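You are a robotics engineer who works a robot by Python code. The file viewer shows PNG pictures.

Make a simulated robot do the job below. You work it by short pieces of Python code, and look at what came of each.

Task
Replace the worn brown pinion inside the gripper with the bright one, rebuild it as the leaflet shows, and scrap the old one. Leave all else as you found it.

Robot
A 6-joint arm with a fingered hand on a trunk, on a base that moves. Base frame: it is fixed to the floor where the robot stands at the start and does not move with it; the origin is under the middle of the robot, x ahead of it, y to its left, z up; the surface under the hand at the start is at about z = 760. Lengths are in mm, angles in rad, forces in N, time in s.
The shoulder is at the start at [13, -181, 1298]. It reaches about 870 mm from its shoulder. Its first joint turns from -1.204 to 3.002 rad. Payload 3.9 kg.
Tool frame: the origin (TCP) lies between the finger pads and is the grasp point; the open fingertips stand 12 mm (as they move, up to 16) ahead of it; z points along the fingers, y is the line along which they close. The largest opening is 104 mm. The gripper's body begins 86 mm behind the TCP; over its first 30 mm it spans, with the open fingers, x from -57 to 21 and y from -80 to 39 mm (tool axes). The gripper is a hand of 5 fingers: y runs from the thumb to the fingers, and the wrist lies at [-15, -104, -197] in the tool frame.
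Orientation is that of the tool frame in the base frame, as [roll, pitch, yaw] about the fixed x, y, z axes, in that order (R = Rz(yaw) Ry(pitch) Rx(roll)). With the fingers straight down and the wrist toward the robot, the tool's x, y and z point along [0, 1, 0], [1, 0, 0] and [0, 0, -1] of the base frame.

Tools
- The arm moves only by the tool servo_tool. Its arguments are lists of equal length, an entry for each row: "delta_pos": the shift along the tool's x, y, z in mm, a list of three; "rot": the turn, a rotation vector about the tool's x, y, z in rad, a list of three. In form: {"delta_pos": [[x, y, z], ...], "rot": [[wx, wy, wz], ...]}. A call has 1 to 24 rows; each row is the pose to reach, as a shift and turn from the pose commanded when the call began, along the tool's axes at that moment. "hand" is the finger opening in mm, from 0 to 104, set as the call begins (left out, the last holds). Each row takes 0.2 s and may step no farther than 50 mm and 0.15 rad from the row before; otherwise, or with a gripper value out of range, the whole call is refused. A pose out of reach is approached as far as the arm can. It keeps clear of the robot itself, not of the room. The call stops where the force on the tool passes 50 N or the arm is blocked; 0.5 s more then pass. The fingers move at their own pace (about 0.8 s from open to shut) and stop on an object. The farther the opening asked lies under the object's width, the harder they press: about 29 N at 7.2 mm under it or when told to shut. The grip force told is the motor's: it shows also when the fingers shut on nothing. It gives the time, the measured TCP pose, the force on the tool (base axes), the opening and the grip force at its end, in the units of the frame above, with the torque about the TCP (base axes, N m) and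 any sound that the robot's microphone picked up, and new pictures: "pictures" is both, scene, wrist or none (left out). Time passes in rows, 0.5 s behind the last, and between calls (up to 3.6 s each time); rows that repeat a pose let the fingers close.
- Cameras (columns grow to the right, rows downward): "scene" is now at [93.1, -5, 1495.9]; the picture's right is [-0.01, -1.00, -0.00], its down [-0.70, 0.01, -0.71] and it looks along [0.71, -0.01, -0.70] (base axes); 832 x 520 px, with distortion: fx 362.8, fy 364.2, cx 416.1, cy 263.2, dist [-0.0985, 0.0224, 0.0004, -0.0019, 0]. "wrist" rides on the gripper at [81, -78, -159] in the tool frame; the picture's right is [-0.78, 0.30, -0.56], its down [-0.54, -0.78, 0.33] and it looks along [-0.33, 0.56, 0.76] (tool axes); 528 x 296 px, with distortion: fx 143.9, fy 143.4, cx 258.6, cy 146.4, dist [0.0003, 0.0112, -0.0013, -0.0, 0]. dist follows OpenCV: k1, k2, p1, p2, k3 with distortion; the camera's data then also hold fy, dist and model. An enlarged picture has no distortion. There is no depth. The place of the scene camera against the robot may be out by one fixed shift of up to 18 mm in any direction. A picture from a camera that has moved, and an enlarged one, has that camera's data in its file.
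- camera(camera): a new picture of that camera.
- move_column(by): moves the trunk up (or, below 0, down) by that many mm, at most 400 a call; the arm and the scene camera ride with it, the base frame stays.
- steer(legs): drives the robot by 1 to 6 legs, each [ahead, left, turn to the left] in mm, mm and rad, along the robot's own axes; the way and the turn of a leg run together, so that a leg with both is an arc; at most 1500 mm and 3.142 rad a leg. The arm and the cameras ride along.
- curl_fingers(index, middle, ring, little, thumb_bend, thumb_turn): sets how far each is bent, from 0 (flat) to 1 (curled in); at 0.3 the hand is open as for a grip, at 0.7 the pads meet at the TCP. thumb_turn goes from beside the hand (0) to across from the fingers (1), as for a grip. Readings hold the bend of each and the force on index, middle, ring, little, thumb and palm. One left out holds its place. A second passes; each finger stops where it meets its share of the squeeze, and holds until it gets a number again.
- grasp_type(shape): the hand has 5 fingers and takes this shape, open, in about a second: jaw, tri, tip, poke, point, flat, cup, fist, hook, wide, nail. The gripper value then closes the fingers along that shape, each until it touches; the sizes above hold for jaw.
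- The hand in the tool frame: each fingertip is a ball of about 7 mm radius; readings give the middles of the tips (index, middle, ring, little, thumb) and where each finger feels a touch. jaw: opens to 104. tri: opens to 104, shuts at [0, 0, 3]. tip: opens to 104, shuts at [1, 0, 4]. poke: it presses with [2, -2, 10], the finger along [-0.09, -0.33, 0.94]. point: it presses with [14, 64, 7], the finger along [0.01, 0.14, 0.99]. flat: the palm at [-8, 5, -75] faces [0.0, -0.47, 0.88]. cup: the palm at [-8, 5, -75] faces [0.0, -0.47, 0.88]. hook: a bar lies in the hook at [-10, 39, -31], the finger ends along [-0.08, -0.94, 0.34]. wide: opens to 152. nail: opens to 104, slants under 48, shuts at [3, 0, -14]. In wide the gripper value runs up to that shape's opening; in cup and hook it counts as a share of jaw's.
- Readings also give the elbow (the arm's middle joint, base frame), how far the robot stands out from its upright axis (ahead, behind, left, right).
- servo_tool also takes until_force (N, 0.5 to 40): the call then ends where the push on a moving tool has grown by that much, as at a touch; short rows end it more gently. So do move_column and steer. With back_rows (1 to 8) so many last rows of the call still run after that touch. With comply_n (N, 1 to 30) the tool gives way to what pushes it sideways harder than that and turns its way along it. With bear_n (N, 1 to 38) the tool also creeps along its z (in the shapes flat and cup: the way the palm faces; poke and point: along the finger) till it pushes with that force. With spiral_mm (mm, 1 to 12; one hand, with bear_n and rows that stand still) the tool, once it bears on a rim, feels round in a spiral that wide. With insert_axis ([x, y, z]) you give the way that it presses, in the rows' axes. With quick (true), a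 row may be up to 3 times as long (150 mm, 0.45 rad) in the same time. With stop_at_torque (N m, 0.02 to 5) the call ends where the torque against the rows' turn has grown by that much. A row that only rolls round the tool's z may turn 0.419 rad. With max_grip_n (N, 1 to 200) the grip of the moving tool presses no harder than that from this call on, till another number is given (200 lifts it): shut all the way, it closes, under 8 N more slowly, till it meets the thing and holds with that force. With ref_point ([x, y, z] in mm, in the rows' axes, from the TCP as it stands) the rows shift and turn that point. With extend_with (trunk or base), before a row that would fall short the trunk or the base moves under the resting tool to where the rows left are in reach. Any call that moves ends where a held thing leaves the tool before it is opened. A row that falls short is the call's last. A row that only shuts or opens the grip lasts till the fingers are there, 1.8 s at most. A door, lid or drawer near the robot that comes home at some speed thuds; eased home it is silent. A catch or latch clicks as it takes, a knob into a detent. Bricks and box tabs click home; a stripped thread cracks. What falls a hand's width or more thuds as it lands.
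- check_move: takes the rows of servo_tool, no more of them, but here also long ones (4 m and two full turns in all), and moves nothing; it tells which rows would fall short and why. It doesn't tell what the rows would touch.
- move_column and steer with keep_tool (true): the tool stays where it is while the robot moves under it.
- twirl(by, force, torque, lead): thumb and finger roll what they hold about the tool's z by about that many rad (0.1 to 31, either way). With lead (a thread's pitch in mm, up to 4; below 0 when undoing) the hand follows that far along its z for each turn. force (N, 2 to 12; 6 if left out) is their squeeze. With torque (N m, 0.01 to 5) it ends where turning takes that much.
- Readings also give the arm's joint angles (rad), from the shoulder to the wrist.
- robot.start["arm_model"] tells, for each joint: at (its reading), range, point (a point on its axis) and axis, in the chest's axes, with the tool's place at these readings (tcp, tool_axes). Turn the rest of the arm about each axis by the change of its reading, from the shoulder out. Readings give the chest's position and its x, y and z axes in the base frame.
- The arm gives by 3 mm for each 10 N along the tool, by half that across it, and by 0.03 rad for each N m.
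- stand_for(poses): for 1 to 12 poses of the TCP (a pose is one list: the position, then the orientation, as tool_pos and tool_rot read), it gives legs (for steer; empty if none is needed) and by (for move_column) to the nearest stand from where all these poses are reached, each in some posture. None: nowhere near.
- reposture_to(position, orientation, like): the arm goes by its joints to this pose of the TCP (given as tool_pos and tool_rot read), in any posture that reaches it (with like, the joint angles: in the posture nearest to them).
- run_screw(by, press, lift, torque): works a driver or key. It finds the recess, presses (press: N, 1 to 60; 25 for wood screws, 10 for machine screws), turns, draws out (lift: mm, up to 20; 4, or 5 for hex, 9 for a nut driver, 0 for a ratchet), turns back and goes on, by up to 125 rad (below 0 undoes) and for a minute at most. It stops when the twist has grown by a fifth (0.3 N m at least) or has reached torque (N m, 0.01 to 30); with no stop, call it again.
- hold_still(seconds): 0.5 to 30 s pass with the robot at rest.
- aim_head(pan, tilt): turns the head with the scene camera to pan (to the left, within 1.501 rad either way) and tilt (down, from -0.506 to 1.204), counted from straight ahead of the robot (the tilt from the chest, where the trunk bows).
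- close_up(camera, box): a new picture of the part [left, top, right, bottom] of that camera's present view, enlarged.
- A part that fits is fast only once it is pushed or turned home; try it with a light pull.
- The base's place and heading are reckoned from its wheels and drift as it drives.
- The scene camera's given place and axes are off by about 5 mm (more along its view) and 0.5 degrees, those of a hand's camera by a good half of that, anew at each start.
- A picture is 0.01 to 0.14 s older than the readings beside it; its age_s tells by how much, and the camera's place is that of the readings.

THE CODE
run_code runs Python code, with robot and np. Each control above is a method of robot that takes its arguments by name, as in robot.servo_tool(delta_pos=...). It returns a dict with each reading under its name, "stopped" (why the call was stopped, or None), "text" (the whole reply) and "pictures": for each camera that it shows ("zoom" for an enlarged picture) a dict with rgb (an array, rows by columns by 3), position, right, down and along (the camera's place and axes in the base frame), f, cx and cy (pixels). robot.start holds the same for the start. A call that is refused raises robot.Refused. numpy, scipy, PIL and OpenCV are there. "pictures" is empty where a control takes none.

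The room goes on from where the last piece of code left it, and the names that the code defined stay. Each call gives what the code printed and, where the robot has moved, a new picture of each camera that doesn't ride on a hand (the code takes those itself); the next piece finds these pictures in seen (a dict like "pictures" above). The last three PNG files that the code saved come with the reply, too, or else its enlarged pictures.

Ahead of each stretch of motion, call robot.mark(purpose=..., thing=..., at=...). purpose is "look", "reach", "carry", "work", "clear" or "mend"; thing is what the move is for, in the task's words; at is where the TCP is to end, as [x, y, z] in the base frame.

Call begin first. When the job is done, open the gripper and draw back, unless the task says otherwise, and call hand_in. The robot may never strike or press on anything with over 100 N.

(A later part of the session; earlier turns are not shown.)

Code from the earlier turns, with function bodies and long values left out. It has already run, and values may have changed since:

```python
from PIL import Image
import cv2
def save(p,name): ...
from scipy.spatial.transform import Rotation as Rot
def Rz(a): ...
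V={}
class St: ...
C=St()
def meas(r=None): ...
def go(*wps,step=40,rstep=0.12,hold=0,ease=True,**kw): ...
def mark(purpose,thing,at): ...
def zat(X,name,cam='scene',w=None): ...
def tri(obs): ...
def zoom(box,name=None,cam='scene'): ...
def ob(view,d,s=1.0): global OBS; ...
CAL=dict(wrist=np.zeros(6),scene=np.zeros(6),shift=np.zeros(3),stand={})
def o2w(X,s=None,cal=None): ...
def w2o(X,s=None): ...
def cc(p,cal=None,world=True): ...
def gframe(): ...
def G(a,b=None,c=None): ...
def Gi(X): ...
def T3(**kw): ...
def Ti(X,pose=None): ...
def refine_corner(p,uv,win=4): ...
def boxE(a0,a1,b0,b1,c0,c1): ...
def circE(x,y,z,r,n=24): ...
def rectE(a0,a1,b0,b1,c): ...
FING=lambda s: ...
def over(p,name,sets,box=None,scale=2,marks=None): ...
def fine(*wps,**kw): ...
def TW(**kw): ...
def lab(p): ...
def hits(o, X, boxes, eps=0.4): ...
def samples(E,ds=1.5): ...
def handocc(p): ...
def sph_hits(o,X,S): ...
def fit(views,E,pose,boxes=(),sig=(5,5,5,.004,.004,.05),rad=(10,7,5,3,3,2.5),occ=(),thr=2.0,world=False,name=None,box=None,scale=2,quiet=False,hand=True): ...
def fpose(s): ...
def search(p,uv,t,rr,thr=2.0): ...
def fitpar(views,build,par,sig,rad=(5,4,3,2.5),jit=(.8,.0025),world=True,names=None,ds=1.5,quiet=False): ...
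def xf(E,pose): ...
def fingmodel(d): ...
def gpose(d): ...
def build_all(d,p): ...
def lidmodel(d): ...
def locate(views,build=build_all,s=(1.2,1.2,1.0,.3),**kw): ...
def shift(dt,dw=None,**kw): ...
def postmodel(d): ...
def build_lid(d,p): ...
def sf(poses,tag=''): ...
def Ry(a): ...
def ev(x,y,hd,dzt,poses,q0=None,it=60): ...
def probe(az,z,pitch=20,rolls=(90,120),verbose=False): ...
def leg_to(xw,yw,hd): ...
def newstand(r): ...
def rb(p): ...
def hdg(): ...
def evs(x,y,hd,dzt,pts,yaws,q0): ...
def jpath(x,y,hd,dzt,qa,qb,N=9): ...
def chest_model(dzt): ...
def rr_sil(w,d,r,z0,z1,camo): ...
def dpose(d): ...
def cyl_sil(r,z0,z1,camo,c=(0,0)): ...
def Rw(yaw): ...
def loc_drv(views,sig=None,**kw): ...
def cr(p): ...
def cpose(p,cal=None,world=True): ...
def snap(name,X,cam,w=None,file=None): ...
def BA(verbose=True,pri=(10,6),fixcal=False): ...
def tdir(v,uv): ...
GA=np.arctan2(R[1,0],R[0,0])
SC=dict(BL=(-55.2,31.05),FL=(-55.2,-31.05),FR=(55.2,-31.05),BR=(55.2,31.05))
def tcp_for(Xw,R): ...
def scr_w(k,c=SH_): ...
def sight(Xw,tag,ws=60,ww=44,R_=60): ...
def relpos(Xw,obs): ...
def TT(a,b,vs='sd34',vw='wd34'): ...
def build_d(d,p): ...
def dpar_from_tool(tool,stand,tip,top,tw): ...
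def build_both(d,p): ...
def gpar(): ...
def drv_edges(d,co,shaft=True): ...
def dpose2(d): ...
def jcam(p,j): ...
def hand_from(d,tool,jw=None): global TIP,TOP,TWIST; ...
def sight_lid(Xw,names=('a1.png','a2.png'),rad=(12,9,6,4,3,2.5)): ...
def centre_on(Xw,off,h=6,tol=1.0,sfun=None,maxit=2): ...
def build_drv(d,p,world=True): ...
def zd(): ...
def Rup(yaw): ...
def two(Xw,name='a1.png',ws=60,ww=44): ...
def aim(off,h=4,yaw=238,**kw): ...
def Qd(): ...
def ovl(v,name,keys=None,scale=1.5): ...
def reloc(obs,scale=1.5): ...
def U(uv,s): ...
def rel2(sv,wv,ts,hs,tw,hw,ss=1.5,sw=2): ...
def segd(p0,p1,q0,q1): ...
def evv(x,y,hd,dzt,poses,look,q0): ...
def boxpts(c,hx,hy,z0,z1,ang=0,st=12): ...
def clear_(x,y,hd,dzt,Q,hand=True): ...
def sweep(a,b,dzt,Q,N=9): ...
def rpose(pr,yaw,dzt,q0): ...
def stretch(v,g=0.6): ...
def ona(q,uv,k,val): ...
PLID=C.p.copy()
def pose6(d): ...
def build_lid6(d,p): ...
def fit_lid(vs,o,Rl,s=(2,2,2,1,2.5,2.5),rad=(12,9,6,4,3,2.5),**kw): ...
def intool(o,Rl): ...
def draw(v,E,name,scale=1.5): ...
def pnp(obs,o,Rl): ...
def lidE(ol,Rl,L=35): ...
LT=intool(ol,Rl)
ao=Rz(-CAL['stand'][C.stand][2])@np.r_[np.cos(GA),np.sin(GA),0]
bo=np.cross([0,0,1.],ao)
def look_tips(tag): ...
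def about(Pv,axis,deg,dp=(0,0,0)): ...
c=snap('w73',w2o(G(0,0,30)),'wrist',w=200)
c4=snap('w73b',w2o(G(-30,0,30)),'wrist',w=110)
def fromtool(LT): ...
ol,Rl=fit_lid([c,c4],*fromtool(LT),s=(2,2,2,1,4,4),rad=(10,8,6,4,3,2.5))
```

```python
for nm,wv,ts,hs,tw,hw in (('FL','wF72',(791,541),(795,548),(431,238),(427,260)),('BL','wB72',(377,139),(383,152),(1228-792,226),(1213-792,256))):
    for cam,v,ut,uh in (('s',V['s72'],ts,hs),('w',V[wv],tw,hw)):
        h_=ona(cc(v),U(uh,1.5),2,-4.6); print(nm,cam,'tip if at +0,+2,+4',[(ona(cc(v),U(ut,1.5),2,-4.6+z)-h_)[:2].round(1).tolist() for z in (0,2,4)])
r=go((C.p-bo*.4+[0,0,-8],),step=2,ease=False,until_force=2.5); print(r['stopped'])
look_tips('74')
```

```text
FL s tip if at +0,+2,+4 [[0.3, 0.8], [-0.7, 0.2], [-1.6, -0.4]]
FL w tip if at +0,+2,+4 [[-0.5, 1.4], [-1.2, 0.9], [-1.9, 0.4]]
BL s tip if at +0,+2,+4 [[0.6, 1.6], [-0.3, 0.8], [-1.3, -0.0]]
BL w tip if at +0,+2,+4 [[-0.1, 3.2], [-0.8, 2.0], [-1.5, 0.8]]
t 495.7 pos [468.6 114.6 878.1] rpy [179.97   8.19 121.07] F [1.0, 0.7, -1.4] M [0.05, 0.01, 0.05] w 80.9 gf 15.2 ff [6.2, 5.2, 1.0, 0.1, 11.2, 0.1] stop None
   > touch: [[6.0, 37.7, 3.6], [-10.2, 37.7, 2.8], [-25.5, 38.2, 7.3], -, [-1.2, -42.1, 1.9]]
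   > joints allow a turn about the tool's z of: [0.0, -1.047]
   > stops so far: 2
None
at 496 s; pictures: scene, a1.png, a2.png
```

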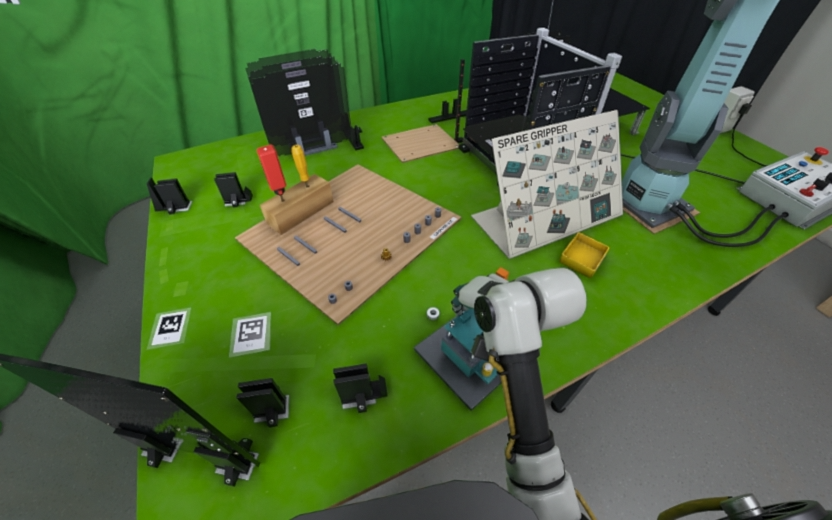

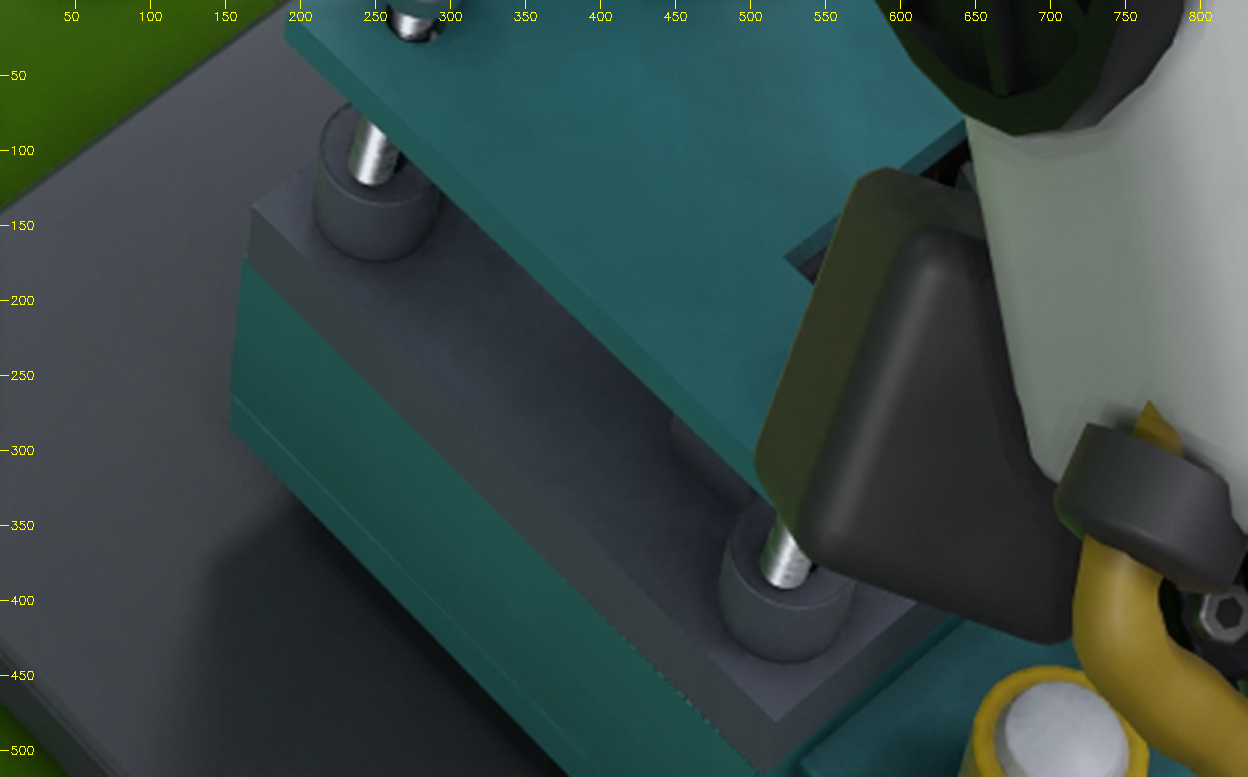

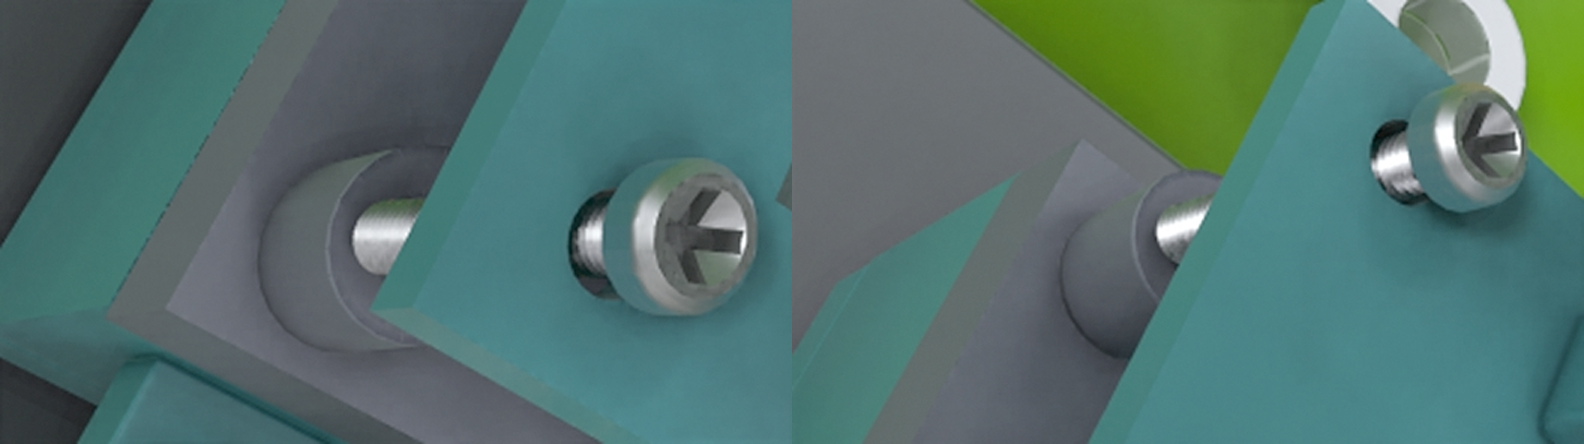

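```python
r=go((C.p+ao*.8+[0,0,-27],),step=2.5,ease=False,until_force=4); print(r['stopped'])
p,R=meas(); a=snap('s75',w2o(G(-10,0,5)),'scene',w=139); c=snap('w75',w2o(G(0,0,5)),'wrist',w=200); c4=snap('w75b',w2o(G(-30,0,5)),'wrist',w=110)
save(a,'a1.png'); save(c,'a2.png')
```

```text
t 498.2 pos [469.5 114.6 862.4] rpy [179.79   8.25 121.24] F [1.0, 0.6, 1.1] M [-0.04, -0.09, 0.02] w 80.8 gf 15.6 ff [6.3, 5.0, 3.3, 0.0, 10.8, 0.1] stop stopped in row 9: the force on the tool changed by as much as was asked; the commanded pose now lies on the row's line, as far along as the tool got
   > touch: [[5.6, 37.7, 3.8], [-9.9, 37.5, 2.7], [-27.3, 38.4, 6.1], -, [-0.3, -41.9, 1.8]]
   > joints allow a turn about the tool's z of: [0.0, -1.047]
   > stops so far: 2
   > stopped in row 9: the force on the tool changed by as much as was asked; the commanded pose now lies on the row's line, as far along as the tool got
stopped in row 9: the force on the tool changed by as much as was asked; the commanded pose now lies on the row's line, as far along as the tool got
at 498 s; pictures: scene, a1.png, a2.png
```

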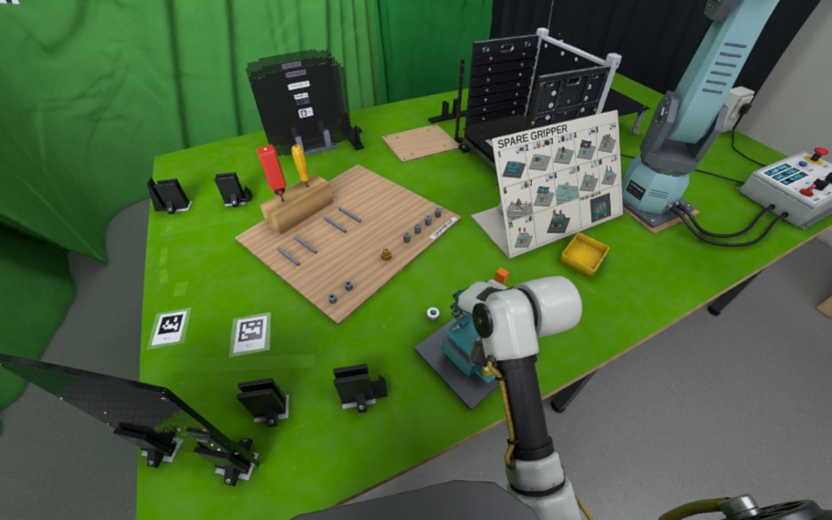

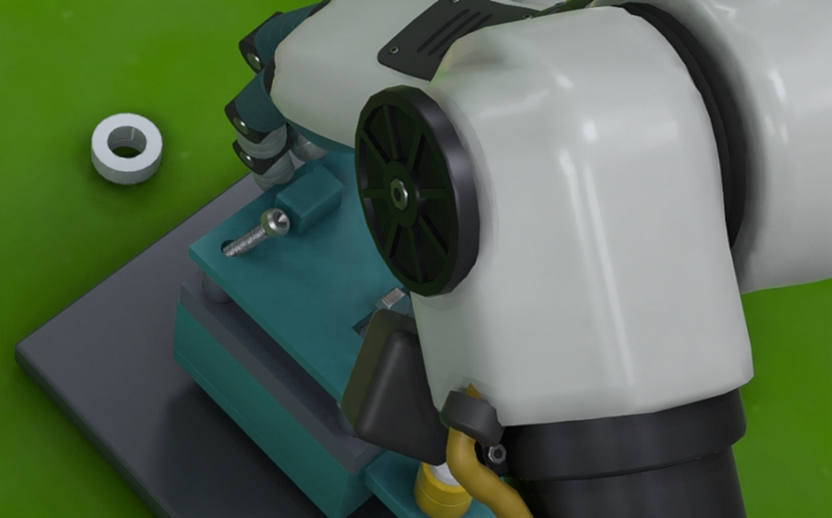

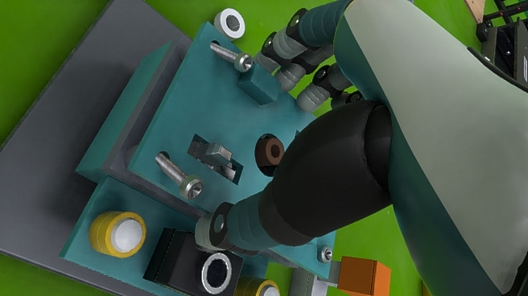

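```python
ol,Rl=fit_lid([c,c4],*fromtool(LT),s=(2,2,2,1,4,4),rad=(10,8,6,4,3,2.5)); LT=intool(ol,Rl); print(LT); print({k:Gi(ol+Rl@[*SC[k],0]).round(1) for k in SC})
a5=snap('s76',w2o(G(-50,20,8)),'scene',w=60); c5=snap('wF76',w2o(G(-50,-31,8)),'wrist',w=60); c6=snap('wB76',w2o(G(-50,31,8)),'wrist',w=60)
ovl(a5,'a1.png',keys=['x'])
Image.fromarray(np.hstack([cv2.resize(stretch(v,.7),None,fx=1.5,fy=1.5,interpolation=cv2.INTER_CUBIC) for v in (c5,c6)])).save('a2.png')
```

```text
n [287, 241] med 0.22 x=465.19(0.34) y=109.83(0.12) z=859.53(0.41) yaw=-57.20(0.16) rx=1.41(0.37) ry=1.72(0.40)
(array([-15.86,  -1.77,   5.19]), array([[-0.98,  0.  , -0.18],
       [-0.  ,  1.  ,  0.02],
       [ 0.18,  0.02, -0.98]]))
{'BL': array([-52.7,  29.1,   8.9]), 'FL': array([-52.6, -33. ,   9.6]), 'FR': array([ 57.7, -32.9,   5.5]), 'BR': array([57.6, 29.2,  4.8])}
at 498 s; pictures: a1.png, a2.png
```

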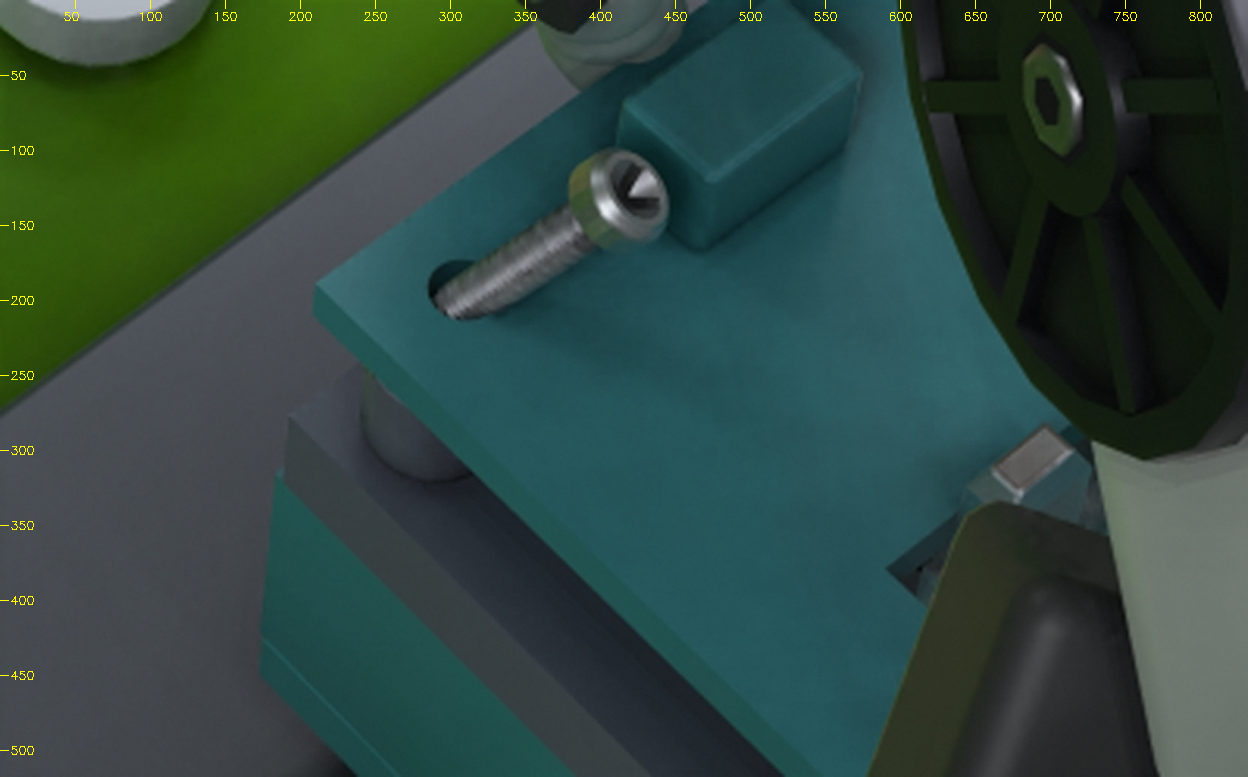

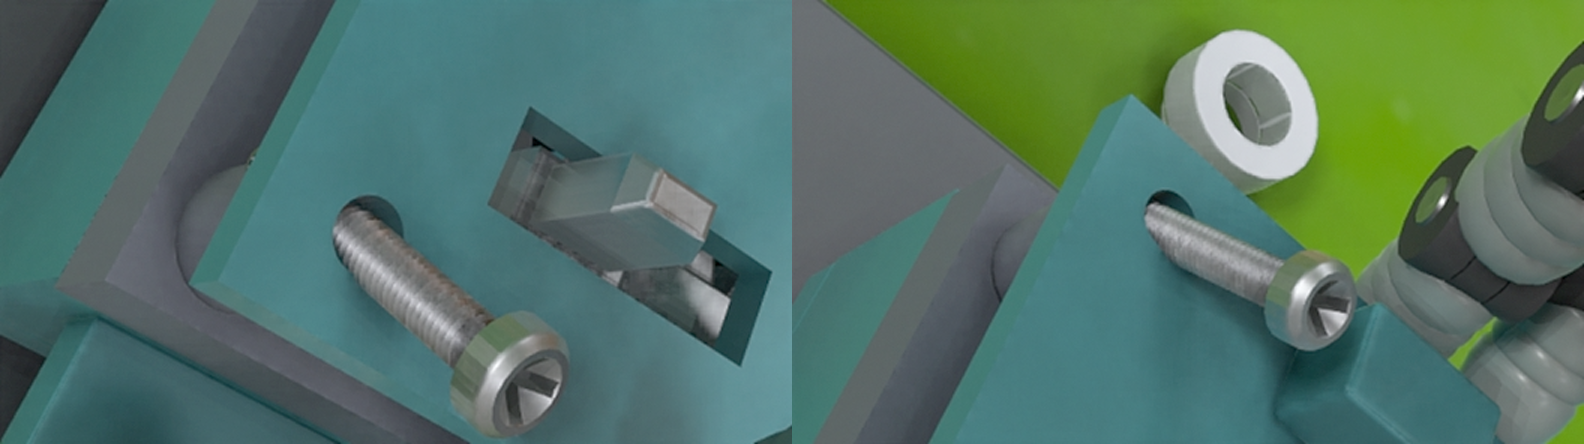

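```python
r=go(about(C.p,bo,1.3,bo*.8+[0,0,13]),step=2.5,rstep=.02,ease=False)
def lidnow(tag,draw_=None):
    global LT,ol,Rl
    p,R=meas(); g=p+R@LT[0]; c=snap('w'+tag,g,'wrist',w=200); c4=snap('w'+tag+'b',g-ao*30,'wrist',w=110)
    ol,Rl=fit_lid([c,c4],*fromtool(LT),s=(2,2,2,1,4,4),rad=(10,8,6,4,3,2.5)); LT=intool(ol,Rl); print('tilt in hand %.1f'%np.degrees(np.arcsin(LT[1][2,0])),LT[0],{k:Gi(ol+Rl@[*SC[k],0]).round(1).tolist() for k in SC})
    if draw_: save(c,draw_)
lidnow('77','a3.png'); look_tips('77')
```

```text
t 499.8 pos [468.7 115.2 873.7] rpy [-179.97    6.53  121.35] F [0.1, 0.2, -0.4] M [0.02, -0.01, 0.0] w 80.8 gf 15.0 ff [6.2, 4.8, 0.0, 0.0, 10.9, 0.0] stop None
   > touch: [[6.6, 37.5, 4.2], [-10.1, 37.3, 3.7], -, -, [1.0, -41.8, 2.1]]
   > joints allow a turn about the tool's z of: [0.175, -1.047]
   > stops so far: 2
n [266, 196] med 0.46 x=465.84(0.42) y=109.49(0.16) z=871.84(0.53) yaw=-58.59(0.19) rx=3.11(0.50) ry=1.48(0.58)
tilt in hand 10.0 [-17.68  -1.05   3.9 ] {'BL': [-51.2, 30.7, 23.0], 'FL': [-52.7, -31.4, 22.6], 'FR': [57.5, -33.9, 16.0], 'BR': [58.9, 28.2, 16.4]}
at 500 s; pictures: scene, a3.png, a1.png, a2.png
```

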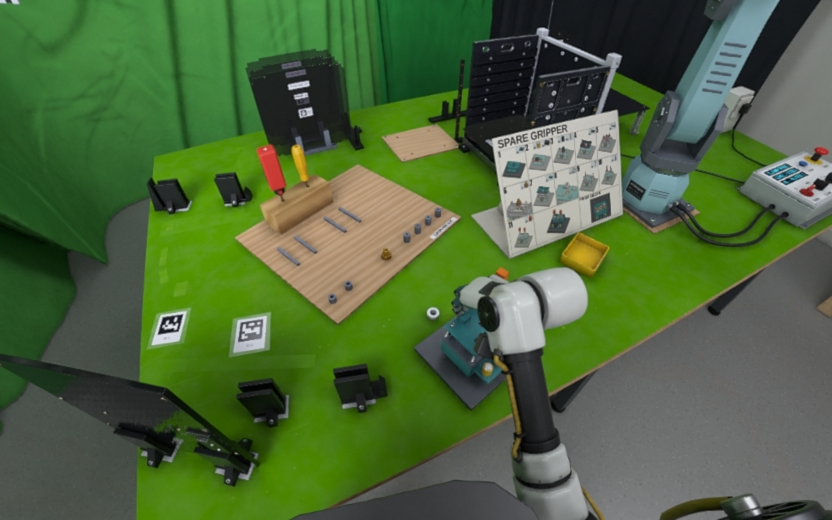

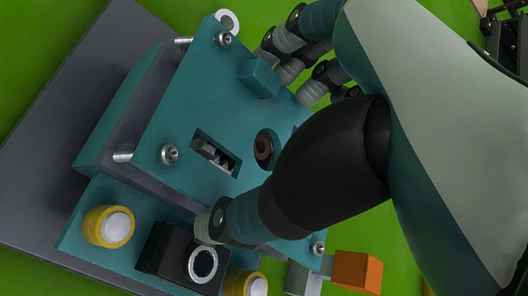

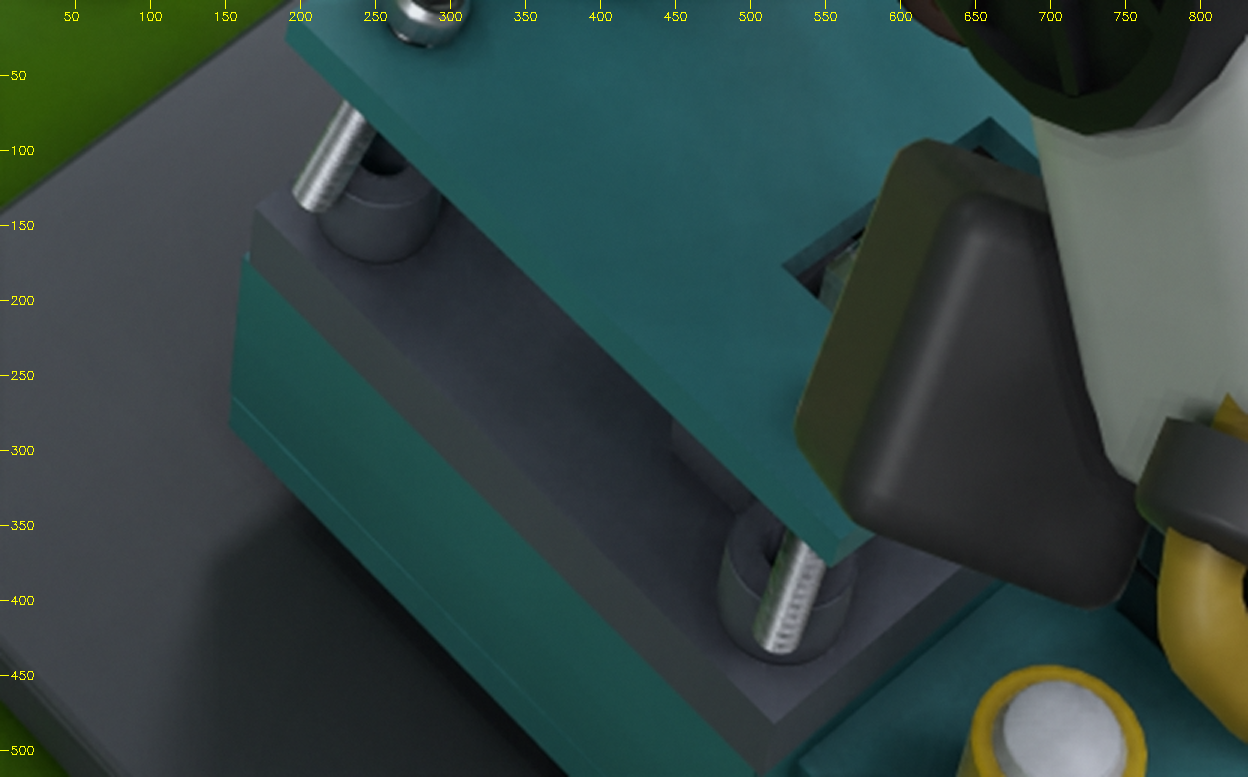

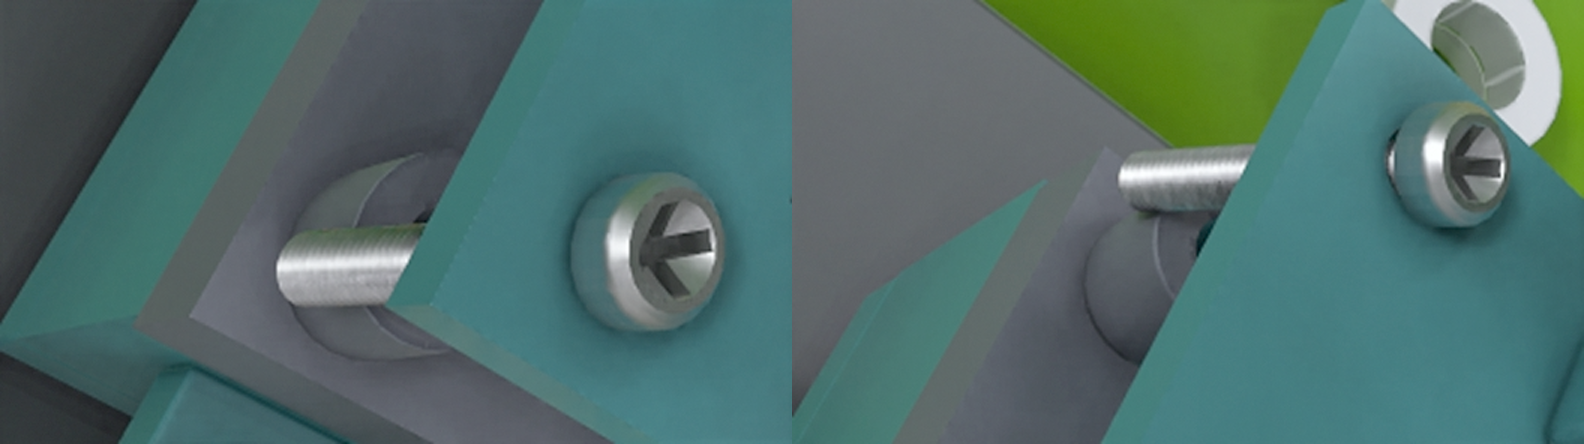

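```python
r=go(about(C.p,bo,1.2,[0,0,12]),step=2.5,rstep=.02,ease=False)
lidnow('78','a3.png'); look_tips('78')
```

```text
t 501.2 pos [470.5 114.2 887. ] rpy [-179.97    5.84  121.18] F [0.2, -0.1, -1.6] M [0.03, -0.03, -0.01] w 80.8 gf 15.0 ff [6.1, 4.6, 0.1, 0.0, 10.9, 0.0] stop None
   > touch: [[6.5, 38.5, 4.2], [-9.7, 37.5, 4.2], -, -, [0.6, -42.3, 1.5]]
   > joints allow a turn about the tool's z of: [0.175, -1.047]
   > stops so far: 2
n [266, 206] med 0.47 x=465.64(0.38) y=108.21(0.15) z=885.03(0.49) yaw=-58.77(0.18) rx=3.30(0.49) ry=1.42(0.50)
tilt in hand 9.4 [-16.9   -2.88   3.71] {'BL': [-50.2, 30.0, 36.4], 'FL': [-51.8, -32.0, 35.9], 'FR': [58.4, -34.9, 29.0], 'BR': [60.0, 27.2, 29.6]}
at 501 s; pictures: scene, a3.png, a1.png, a2.png
```

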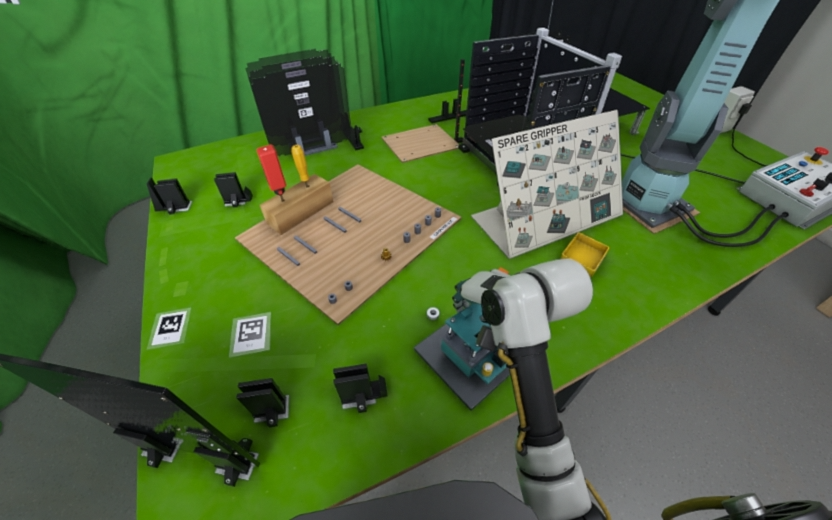

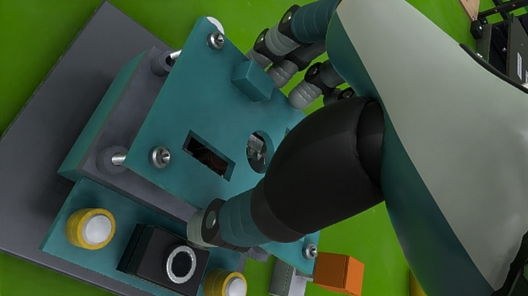

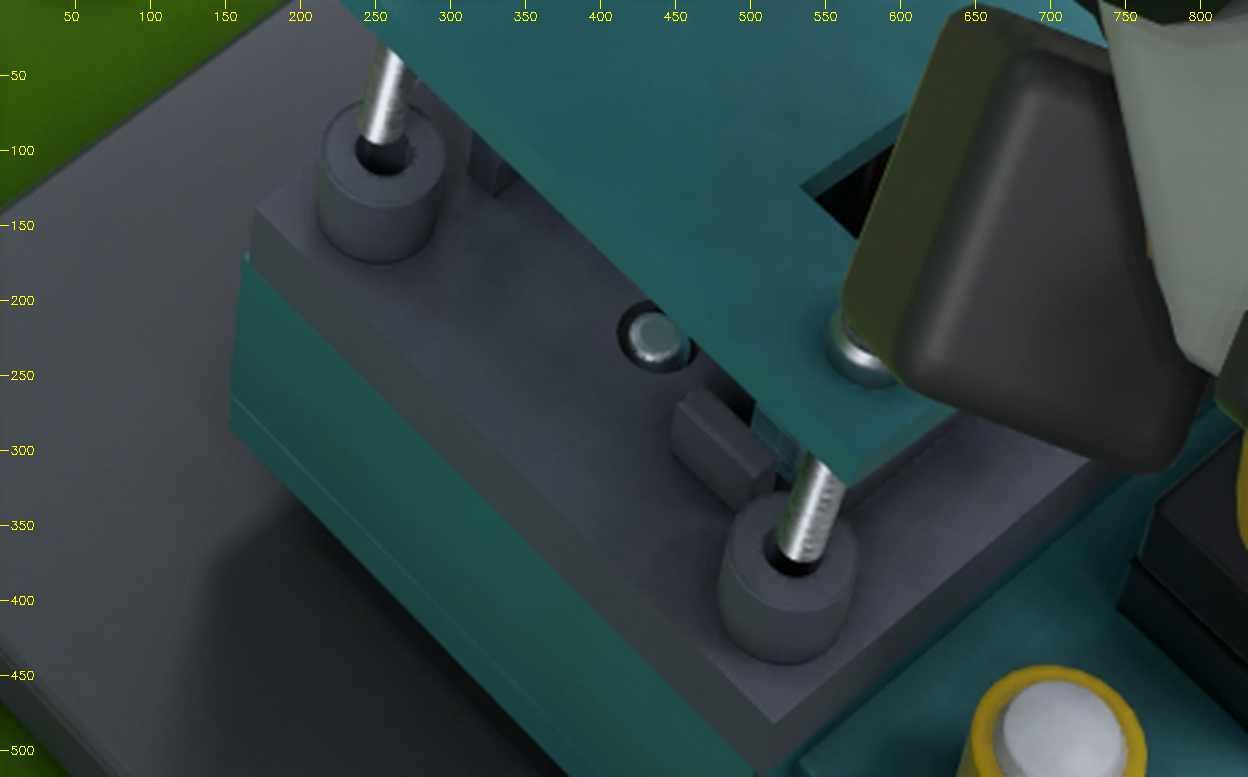

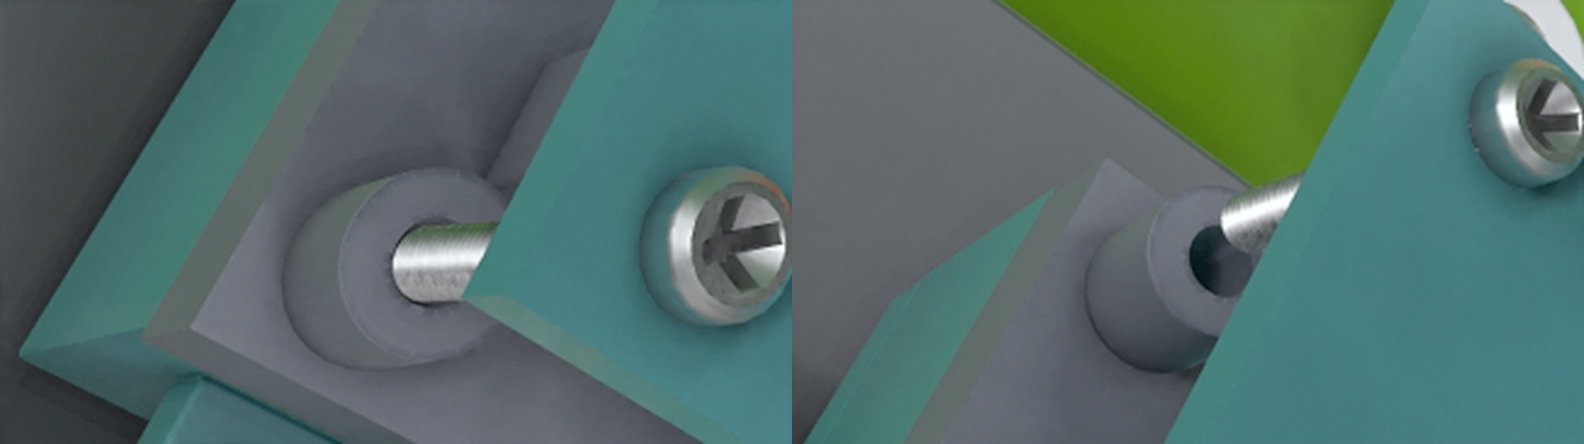

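```python
def offs(tag,L,zs=(2,4,6)):
    for nm,wv,ts,hs,tw,hw in L:
        for cam,v,ut,uh in (('s',V['s'+tag],ts,hs),('w',V[wv+tag],tw,hw)):
            h_=ona(cc(v),U(uh,1.5),2,-4.6); print(nm,cam,'hole',h_[:2].round(1),zs,[(ona(cc(v),U(ut,1.5),2,-4.6+z)-h_)[:2].round(1).tolist() for z in zs])
offs('78',(('FL','wF',(801,541),(793,550),(419,264),(421,264)),('BL','wB',(382,127),(384,153),(1244-792,222),(1216-792,260))))
offs('74',(('FL','wF',(785,568),(795,548),(379,237),(408,255)),('BL','wB',(370,168),(383,152),(1178-792,232),(1197-792,250))),zs=(0,))
```

```text
FL s hole [-54.4 -32.5] (2, 4, 6) [[0.4, -0.4], [-0.5, -1.0], [-1.5, -1.6]]
FL w hole [-52.2 -31.6] (2, 4, 6) [[-0.7, -0.6], [-1.3, -1.0], [-1.9, -1.5]]
BL s hole [-54.5  29.3] (2, 4, 6) [[1.1, 1.7], [0.2, 0.9], [-0.8, 0.1]]
BL w hole [-51.8  31.1] (2, 4, 6) [[-0.0, 3.5], [-0.6, 2.3], [-1.2, 1.1]]
FL s hole [-54.1 -32.5] (0,) [[-2.4, -0.9]]
FL w hole [-53.2 -31.3] (0,) [[-2.5, 0.1]]
BL s hole [-54.6  29.3] (0,) [[-2.5, -0.6]]
BL w hole [-53.6  31. ] (0,) [[-2.2, 0.3]]
at 501 s; pictures: none, as the robot has not moved
```

```python
Pv=w2o(G(-52,0,34))
Q=Rot.from_rotvec(np.radians(1.6)*bo+np.radians(2.3)*ao+np.radians(1.4)*np.array([0,0,1.])).as_matrix()
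r=go((Pv+Q@(C.p-Pv)+ao*2.0+[0,0,-2.2],Q@C.R),step=2,rstep=.02)
lidnow('79','a3.png'); look_tips('79')
```

```text
t 502.4 pos [470.6 113.  884.2] rpy [177.5    4.07 122.44] F [-0.4, -0.7, -1.7] M [0.06, 0.04, -0.02] w 80.8 gf 15.2 ff [6.1, 4.5, 0.1, 0.1, 10.9, 0.0] stop None
   > touch: [[5.9, 38.1, 4.4], [-10.2, 38.3, 4.1], -, -, [1.4, -42.0, 2.1]]
   > joints allow a turn about the tool's z of: [0.175, -1.047]
   > stops so far: 2
n [274, 203] med 0.42 x=466.79(0.39) y=108.31(0.15) z=881.77(0.49) yaw=-57.53(0.19) rx=6.52(0.48) ry=1.35(0.52)
tilt in hand 10.2 [-16.4   -1.85   3.53] {'BL': [-50.0, 29.7, 36.7], 'FL': [-50.4, -32.3, 34.1], 'FR': [59.3, -32.5, 22.2], 'BR': [59.7, 29.5, 24.7]}
at 503 s; pictures: scene, a3.png, a1.png, a2.png
```

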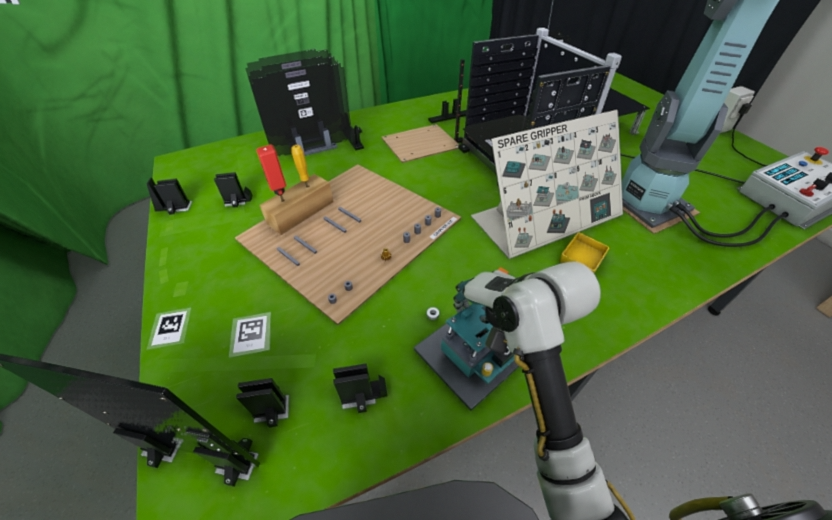

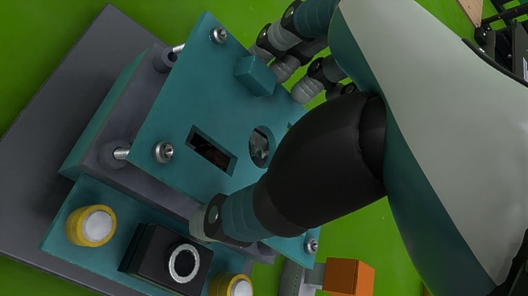

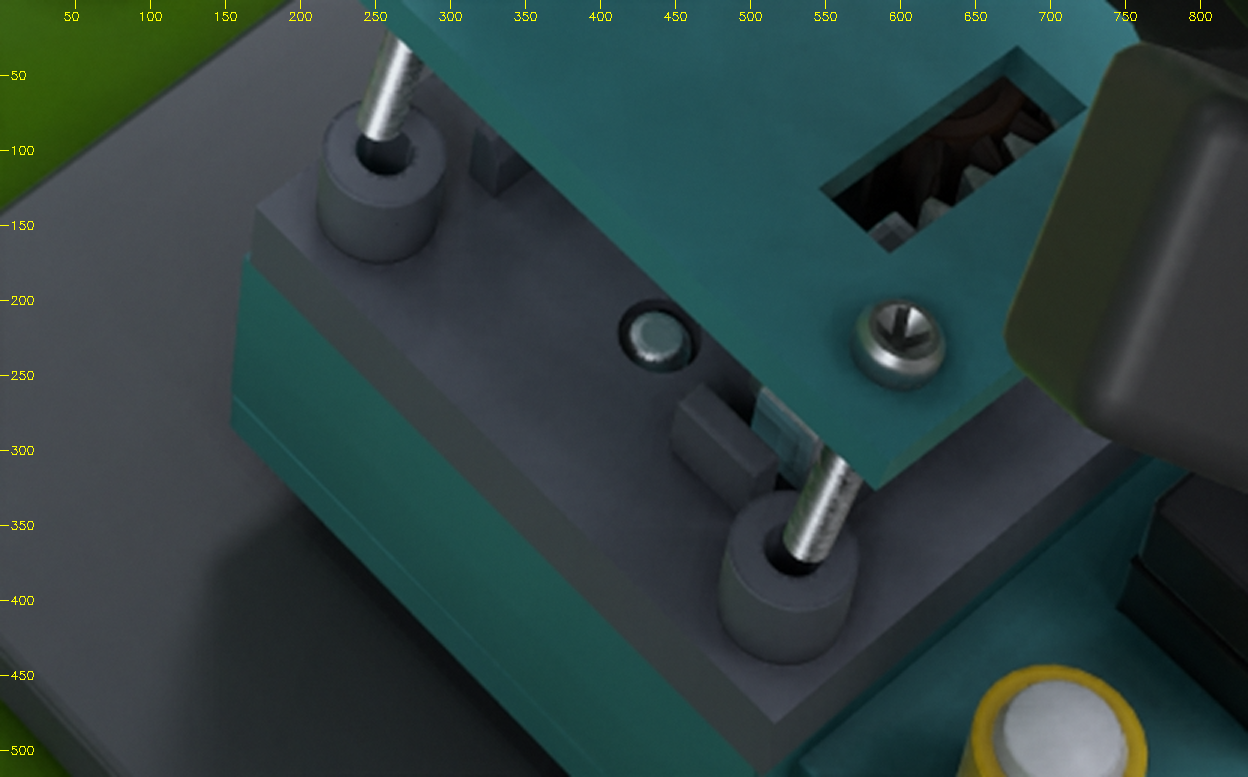

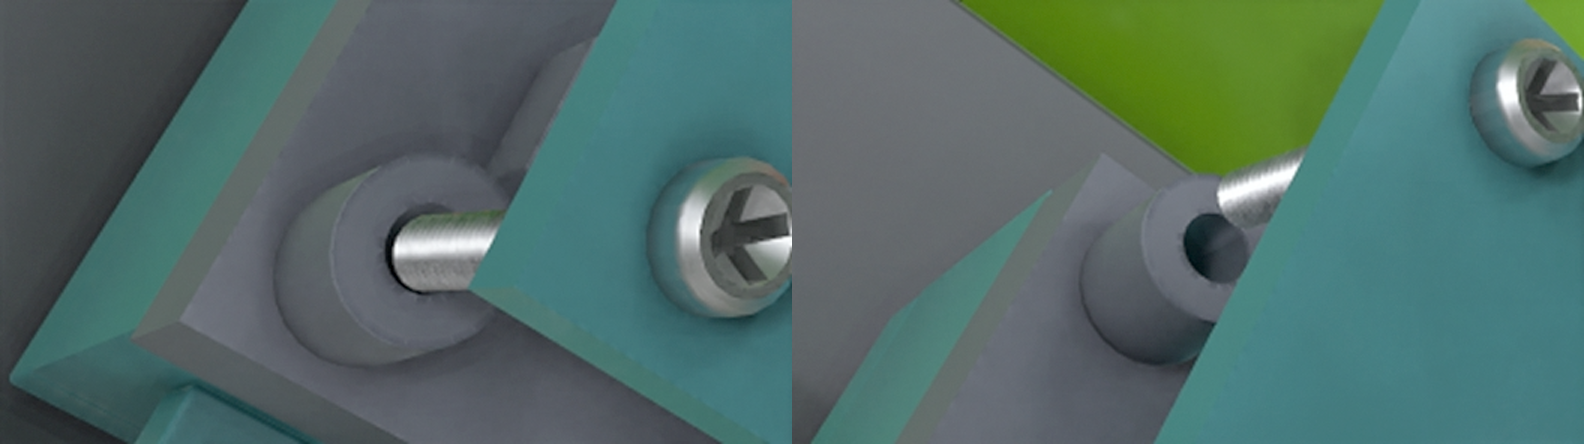

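```python
offs('79',(('FL','wF',(806,542),(794,550),(420,253),(415,254)),('BL','wB',(380,123),(385,153),(1240-792,199),(1214-792,248))),zs=(2,3,4,6))
```

```text
FL s hole [-54.3 -32.6] (2, 3, 4, 6) [[0.7, -0.8], [0.2, -1.1], [-0.3, -1.4], [-1.2, -2.0]]
FL w hole [-53.2 -31. ] (2, 3, 4, 6) [[-0.2, -0.4], [-0.5, -0.7], [-0.8, -1.0], [-1.3, -1.6]]
BL s hole [-54.5  29.2] (2, 3, 4, 6) [[1.2, 2.3], [0.7, 1.9], [0.3, 1.5], [-0.7, 0.6]]
BL w hole [-52.6  32.1] (2, 3, 4, 6) [[-0.6, 4.3], [-0.9, 3.6], [-1.1, 3.0], [-1.7, 1.6]]
at 503 s; pictures: none, as the robot has not moved
```

```python
r=go((C.p+ao*.4+bo*1.1+[0,0,-2.3],),step=1.3,ease=False)
look_tips('80')
```

```text
t 503.3 pos [471.7 112.5 881.2] rpy [177.5    4.07 122.44] F [-0.2, -0.5, -2.7] M [0.03, 0.0, -0.01] w 80.9 gf 14.9 ff [6.0, 4.5, 0.1, 0.0, 11.0, 0.0] stop None
   > touch: [[5.7, 37.4, 4.0], [-10.2, 38.3, 4.0], -, -, [1.4, -42.7, 2.1]]
   > joints allow a turn about the tool's z of: [0.175, -1.047]
   > stops so far: 2
at 503 s; pictures: scene, a1.png, a2.png
```

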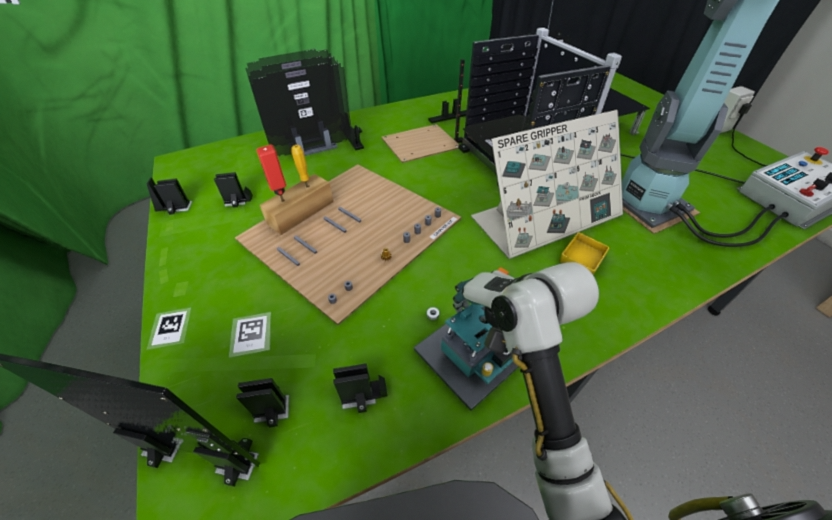

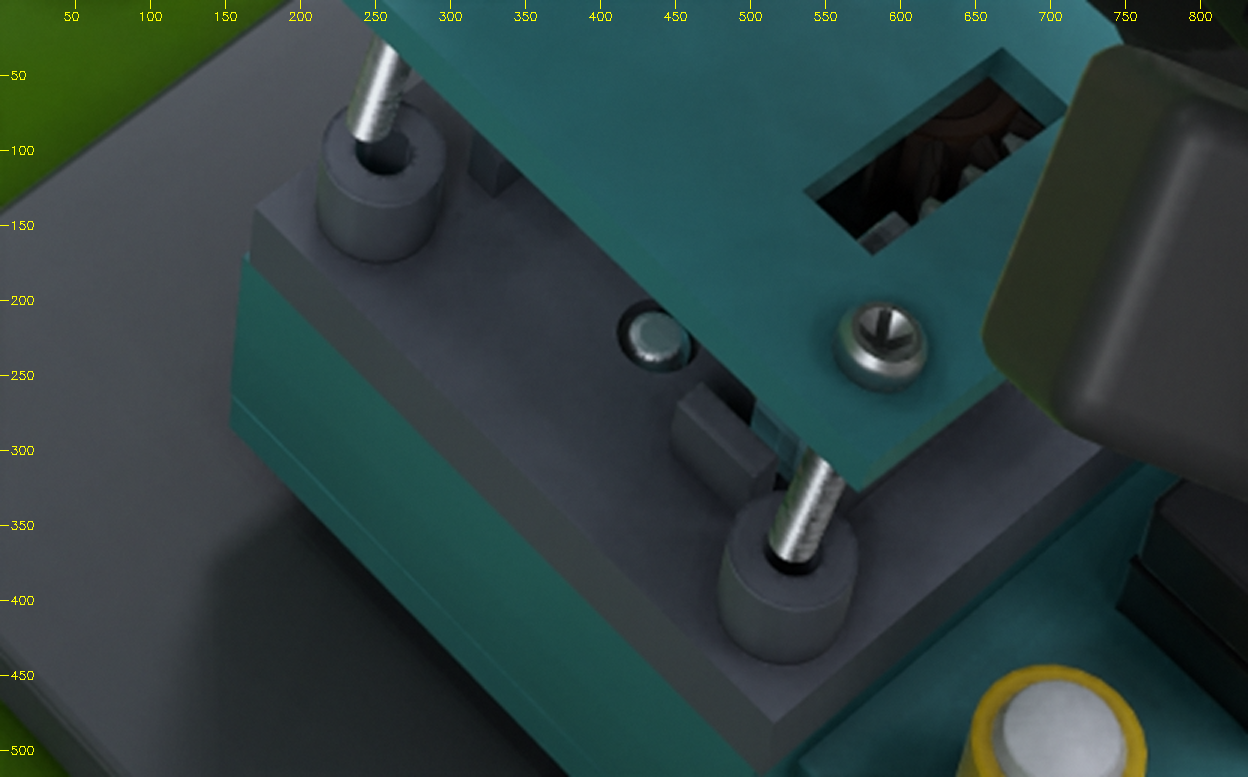

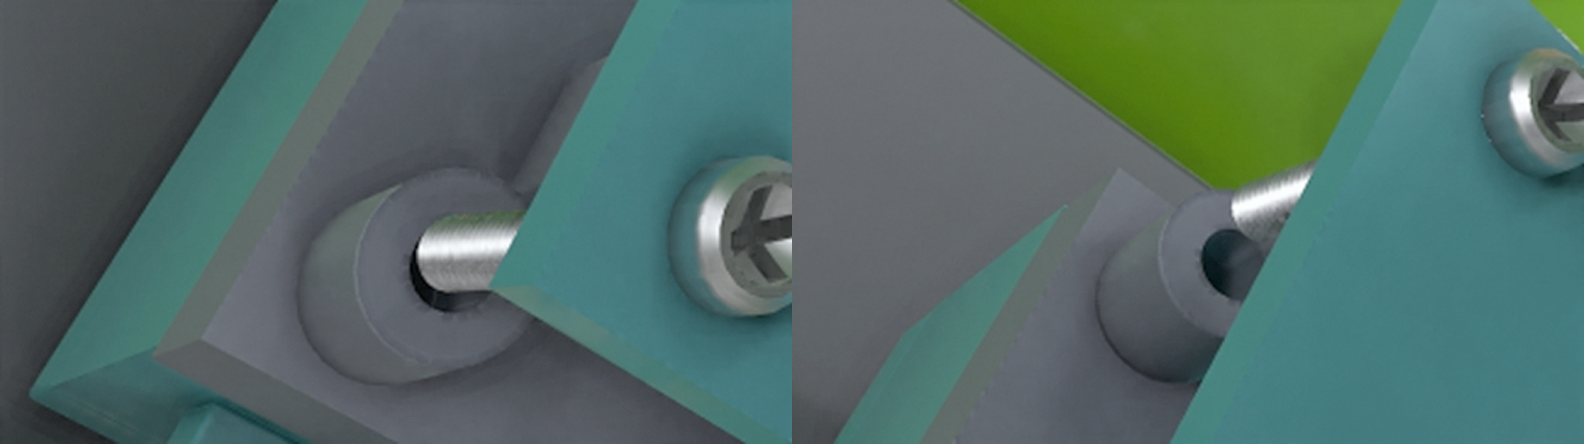

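```python
r=go((C.p+ao*.5-bo*.1+[0,0,-3.6],),step=1.3,ease=False)
look_tips('81')
```

```text
t 504.1 pos [472.2 112.4 877.3] rpy [177.5    4.07 122.44] F [-0.1, -0.7, -1.8] M [0.01, 0.02, 0.0] w 80.9 gf 15.4 ff [6.1, 4.5, 0.0, 0.0, 10.9, 0.0] stop None
   > touch: [[5.7, 38.6, 4.4], [-10.0, 37.9, 4.1], -, -, [0.7, -42.0, 1.8]]
   > joints allow a turn about the tool's z of: [0.175, -1.047]
   > stops so far: 2
at 504 s; pictures: scene, a1.png, a2.png
```

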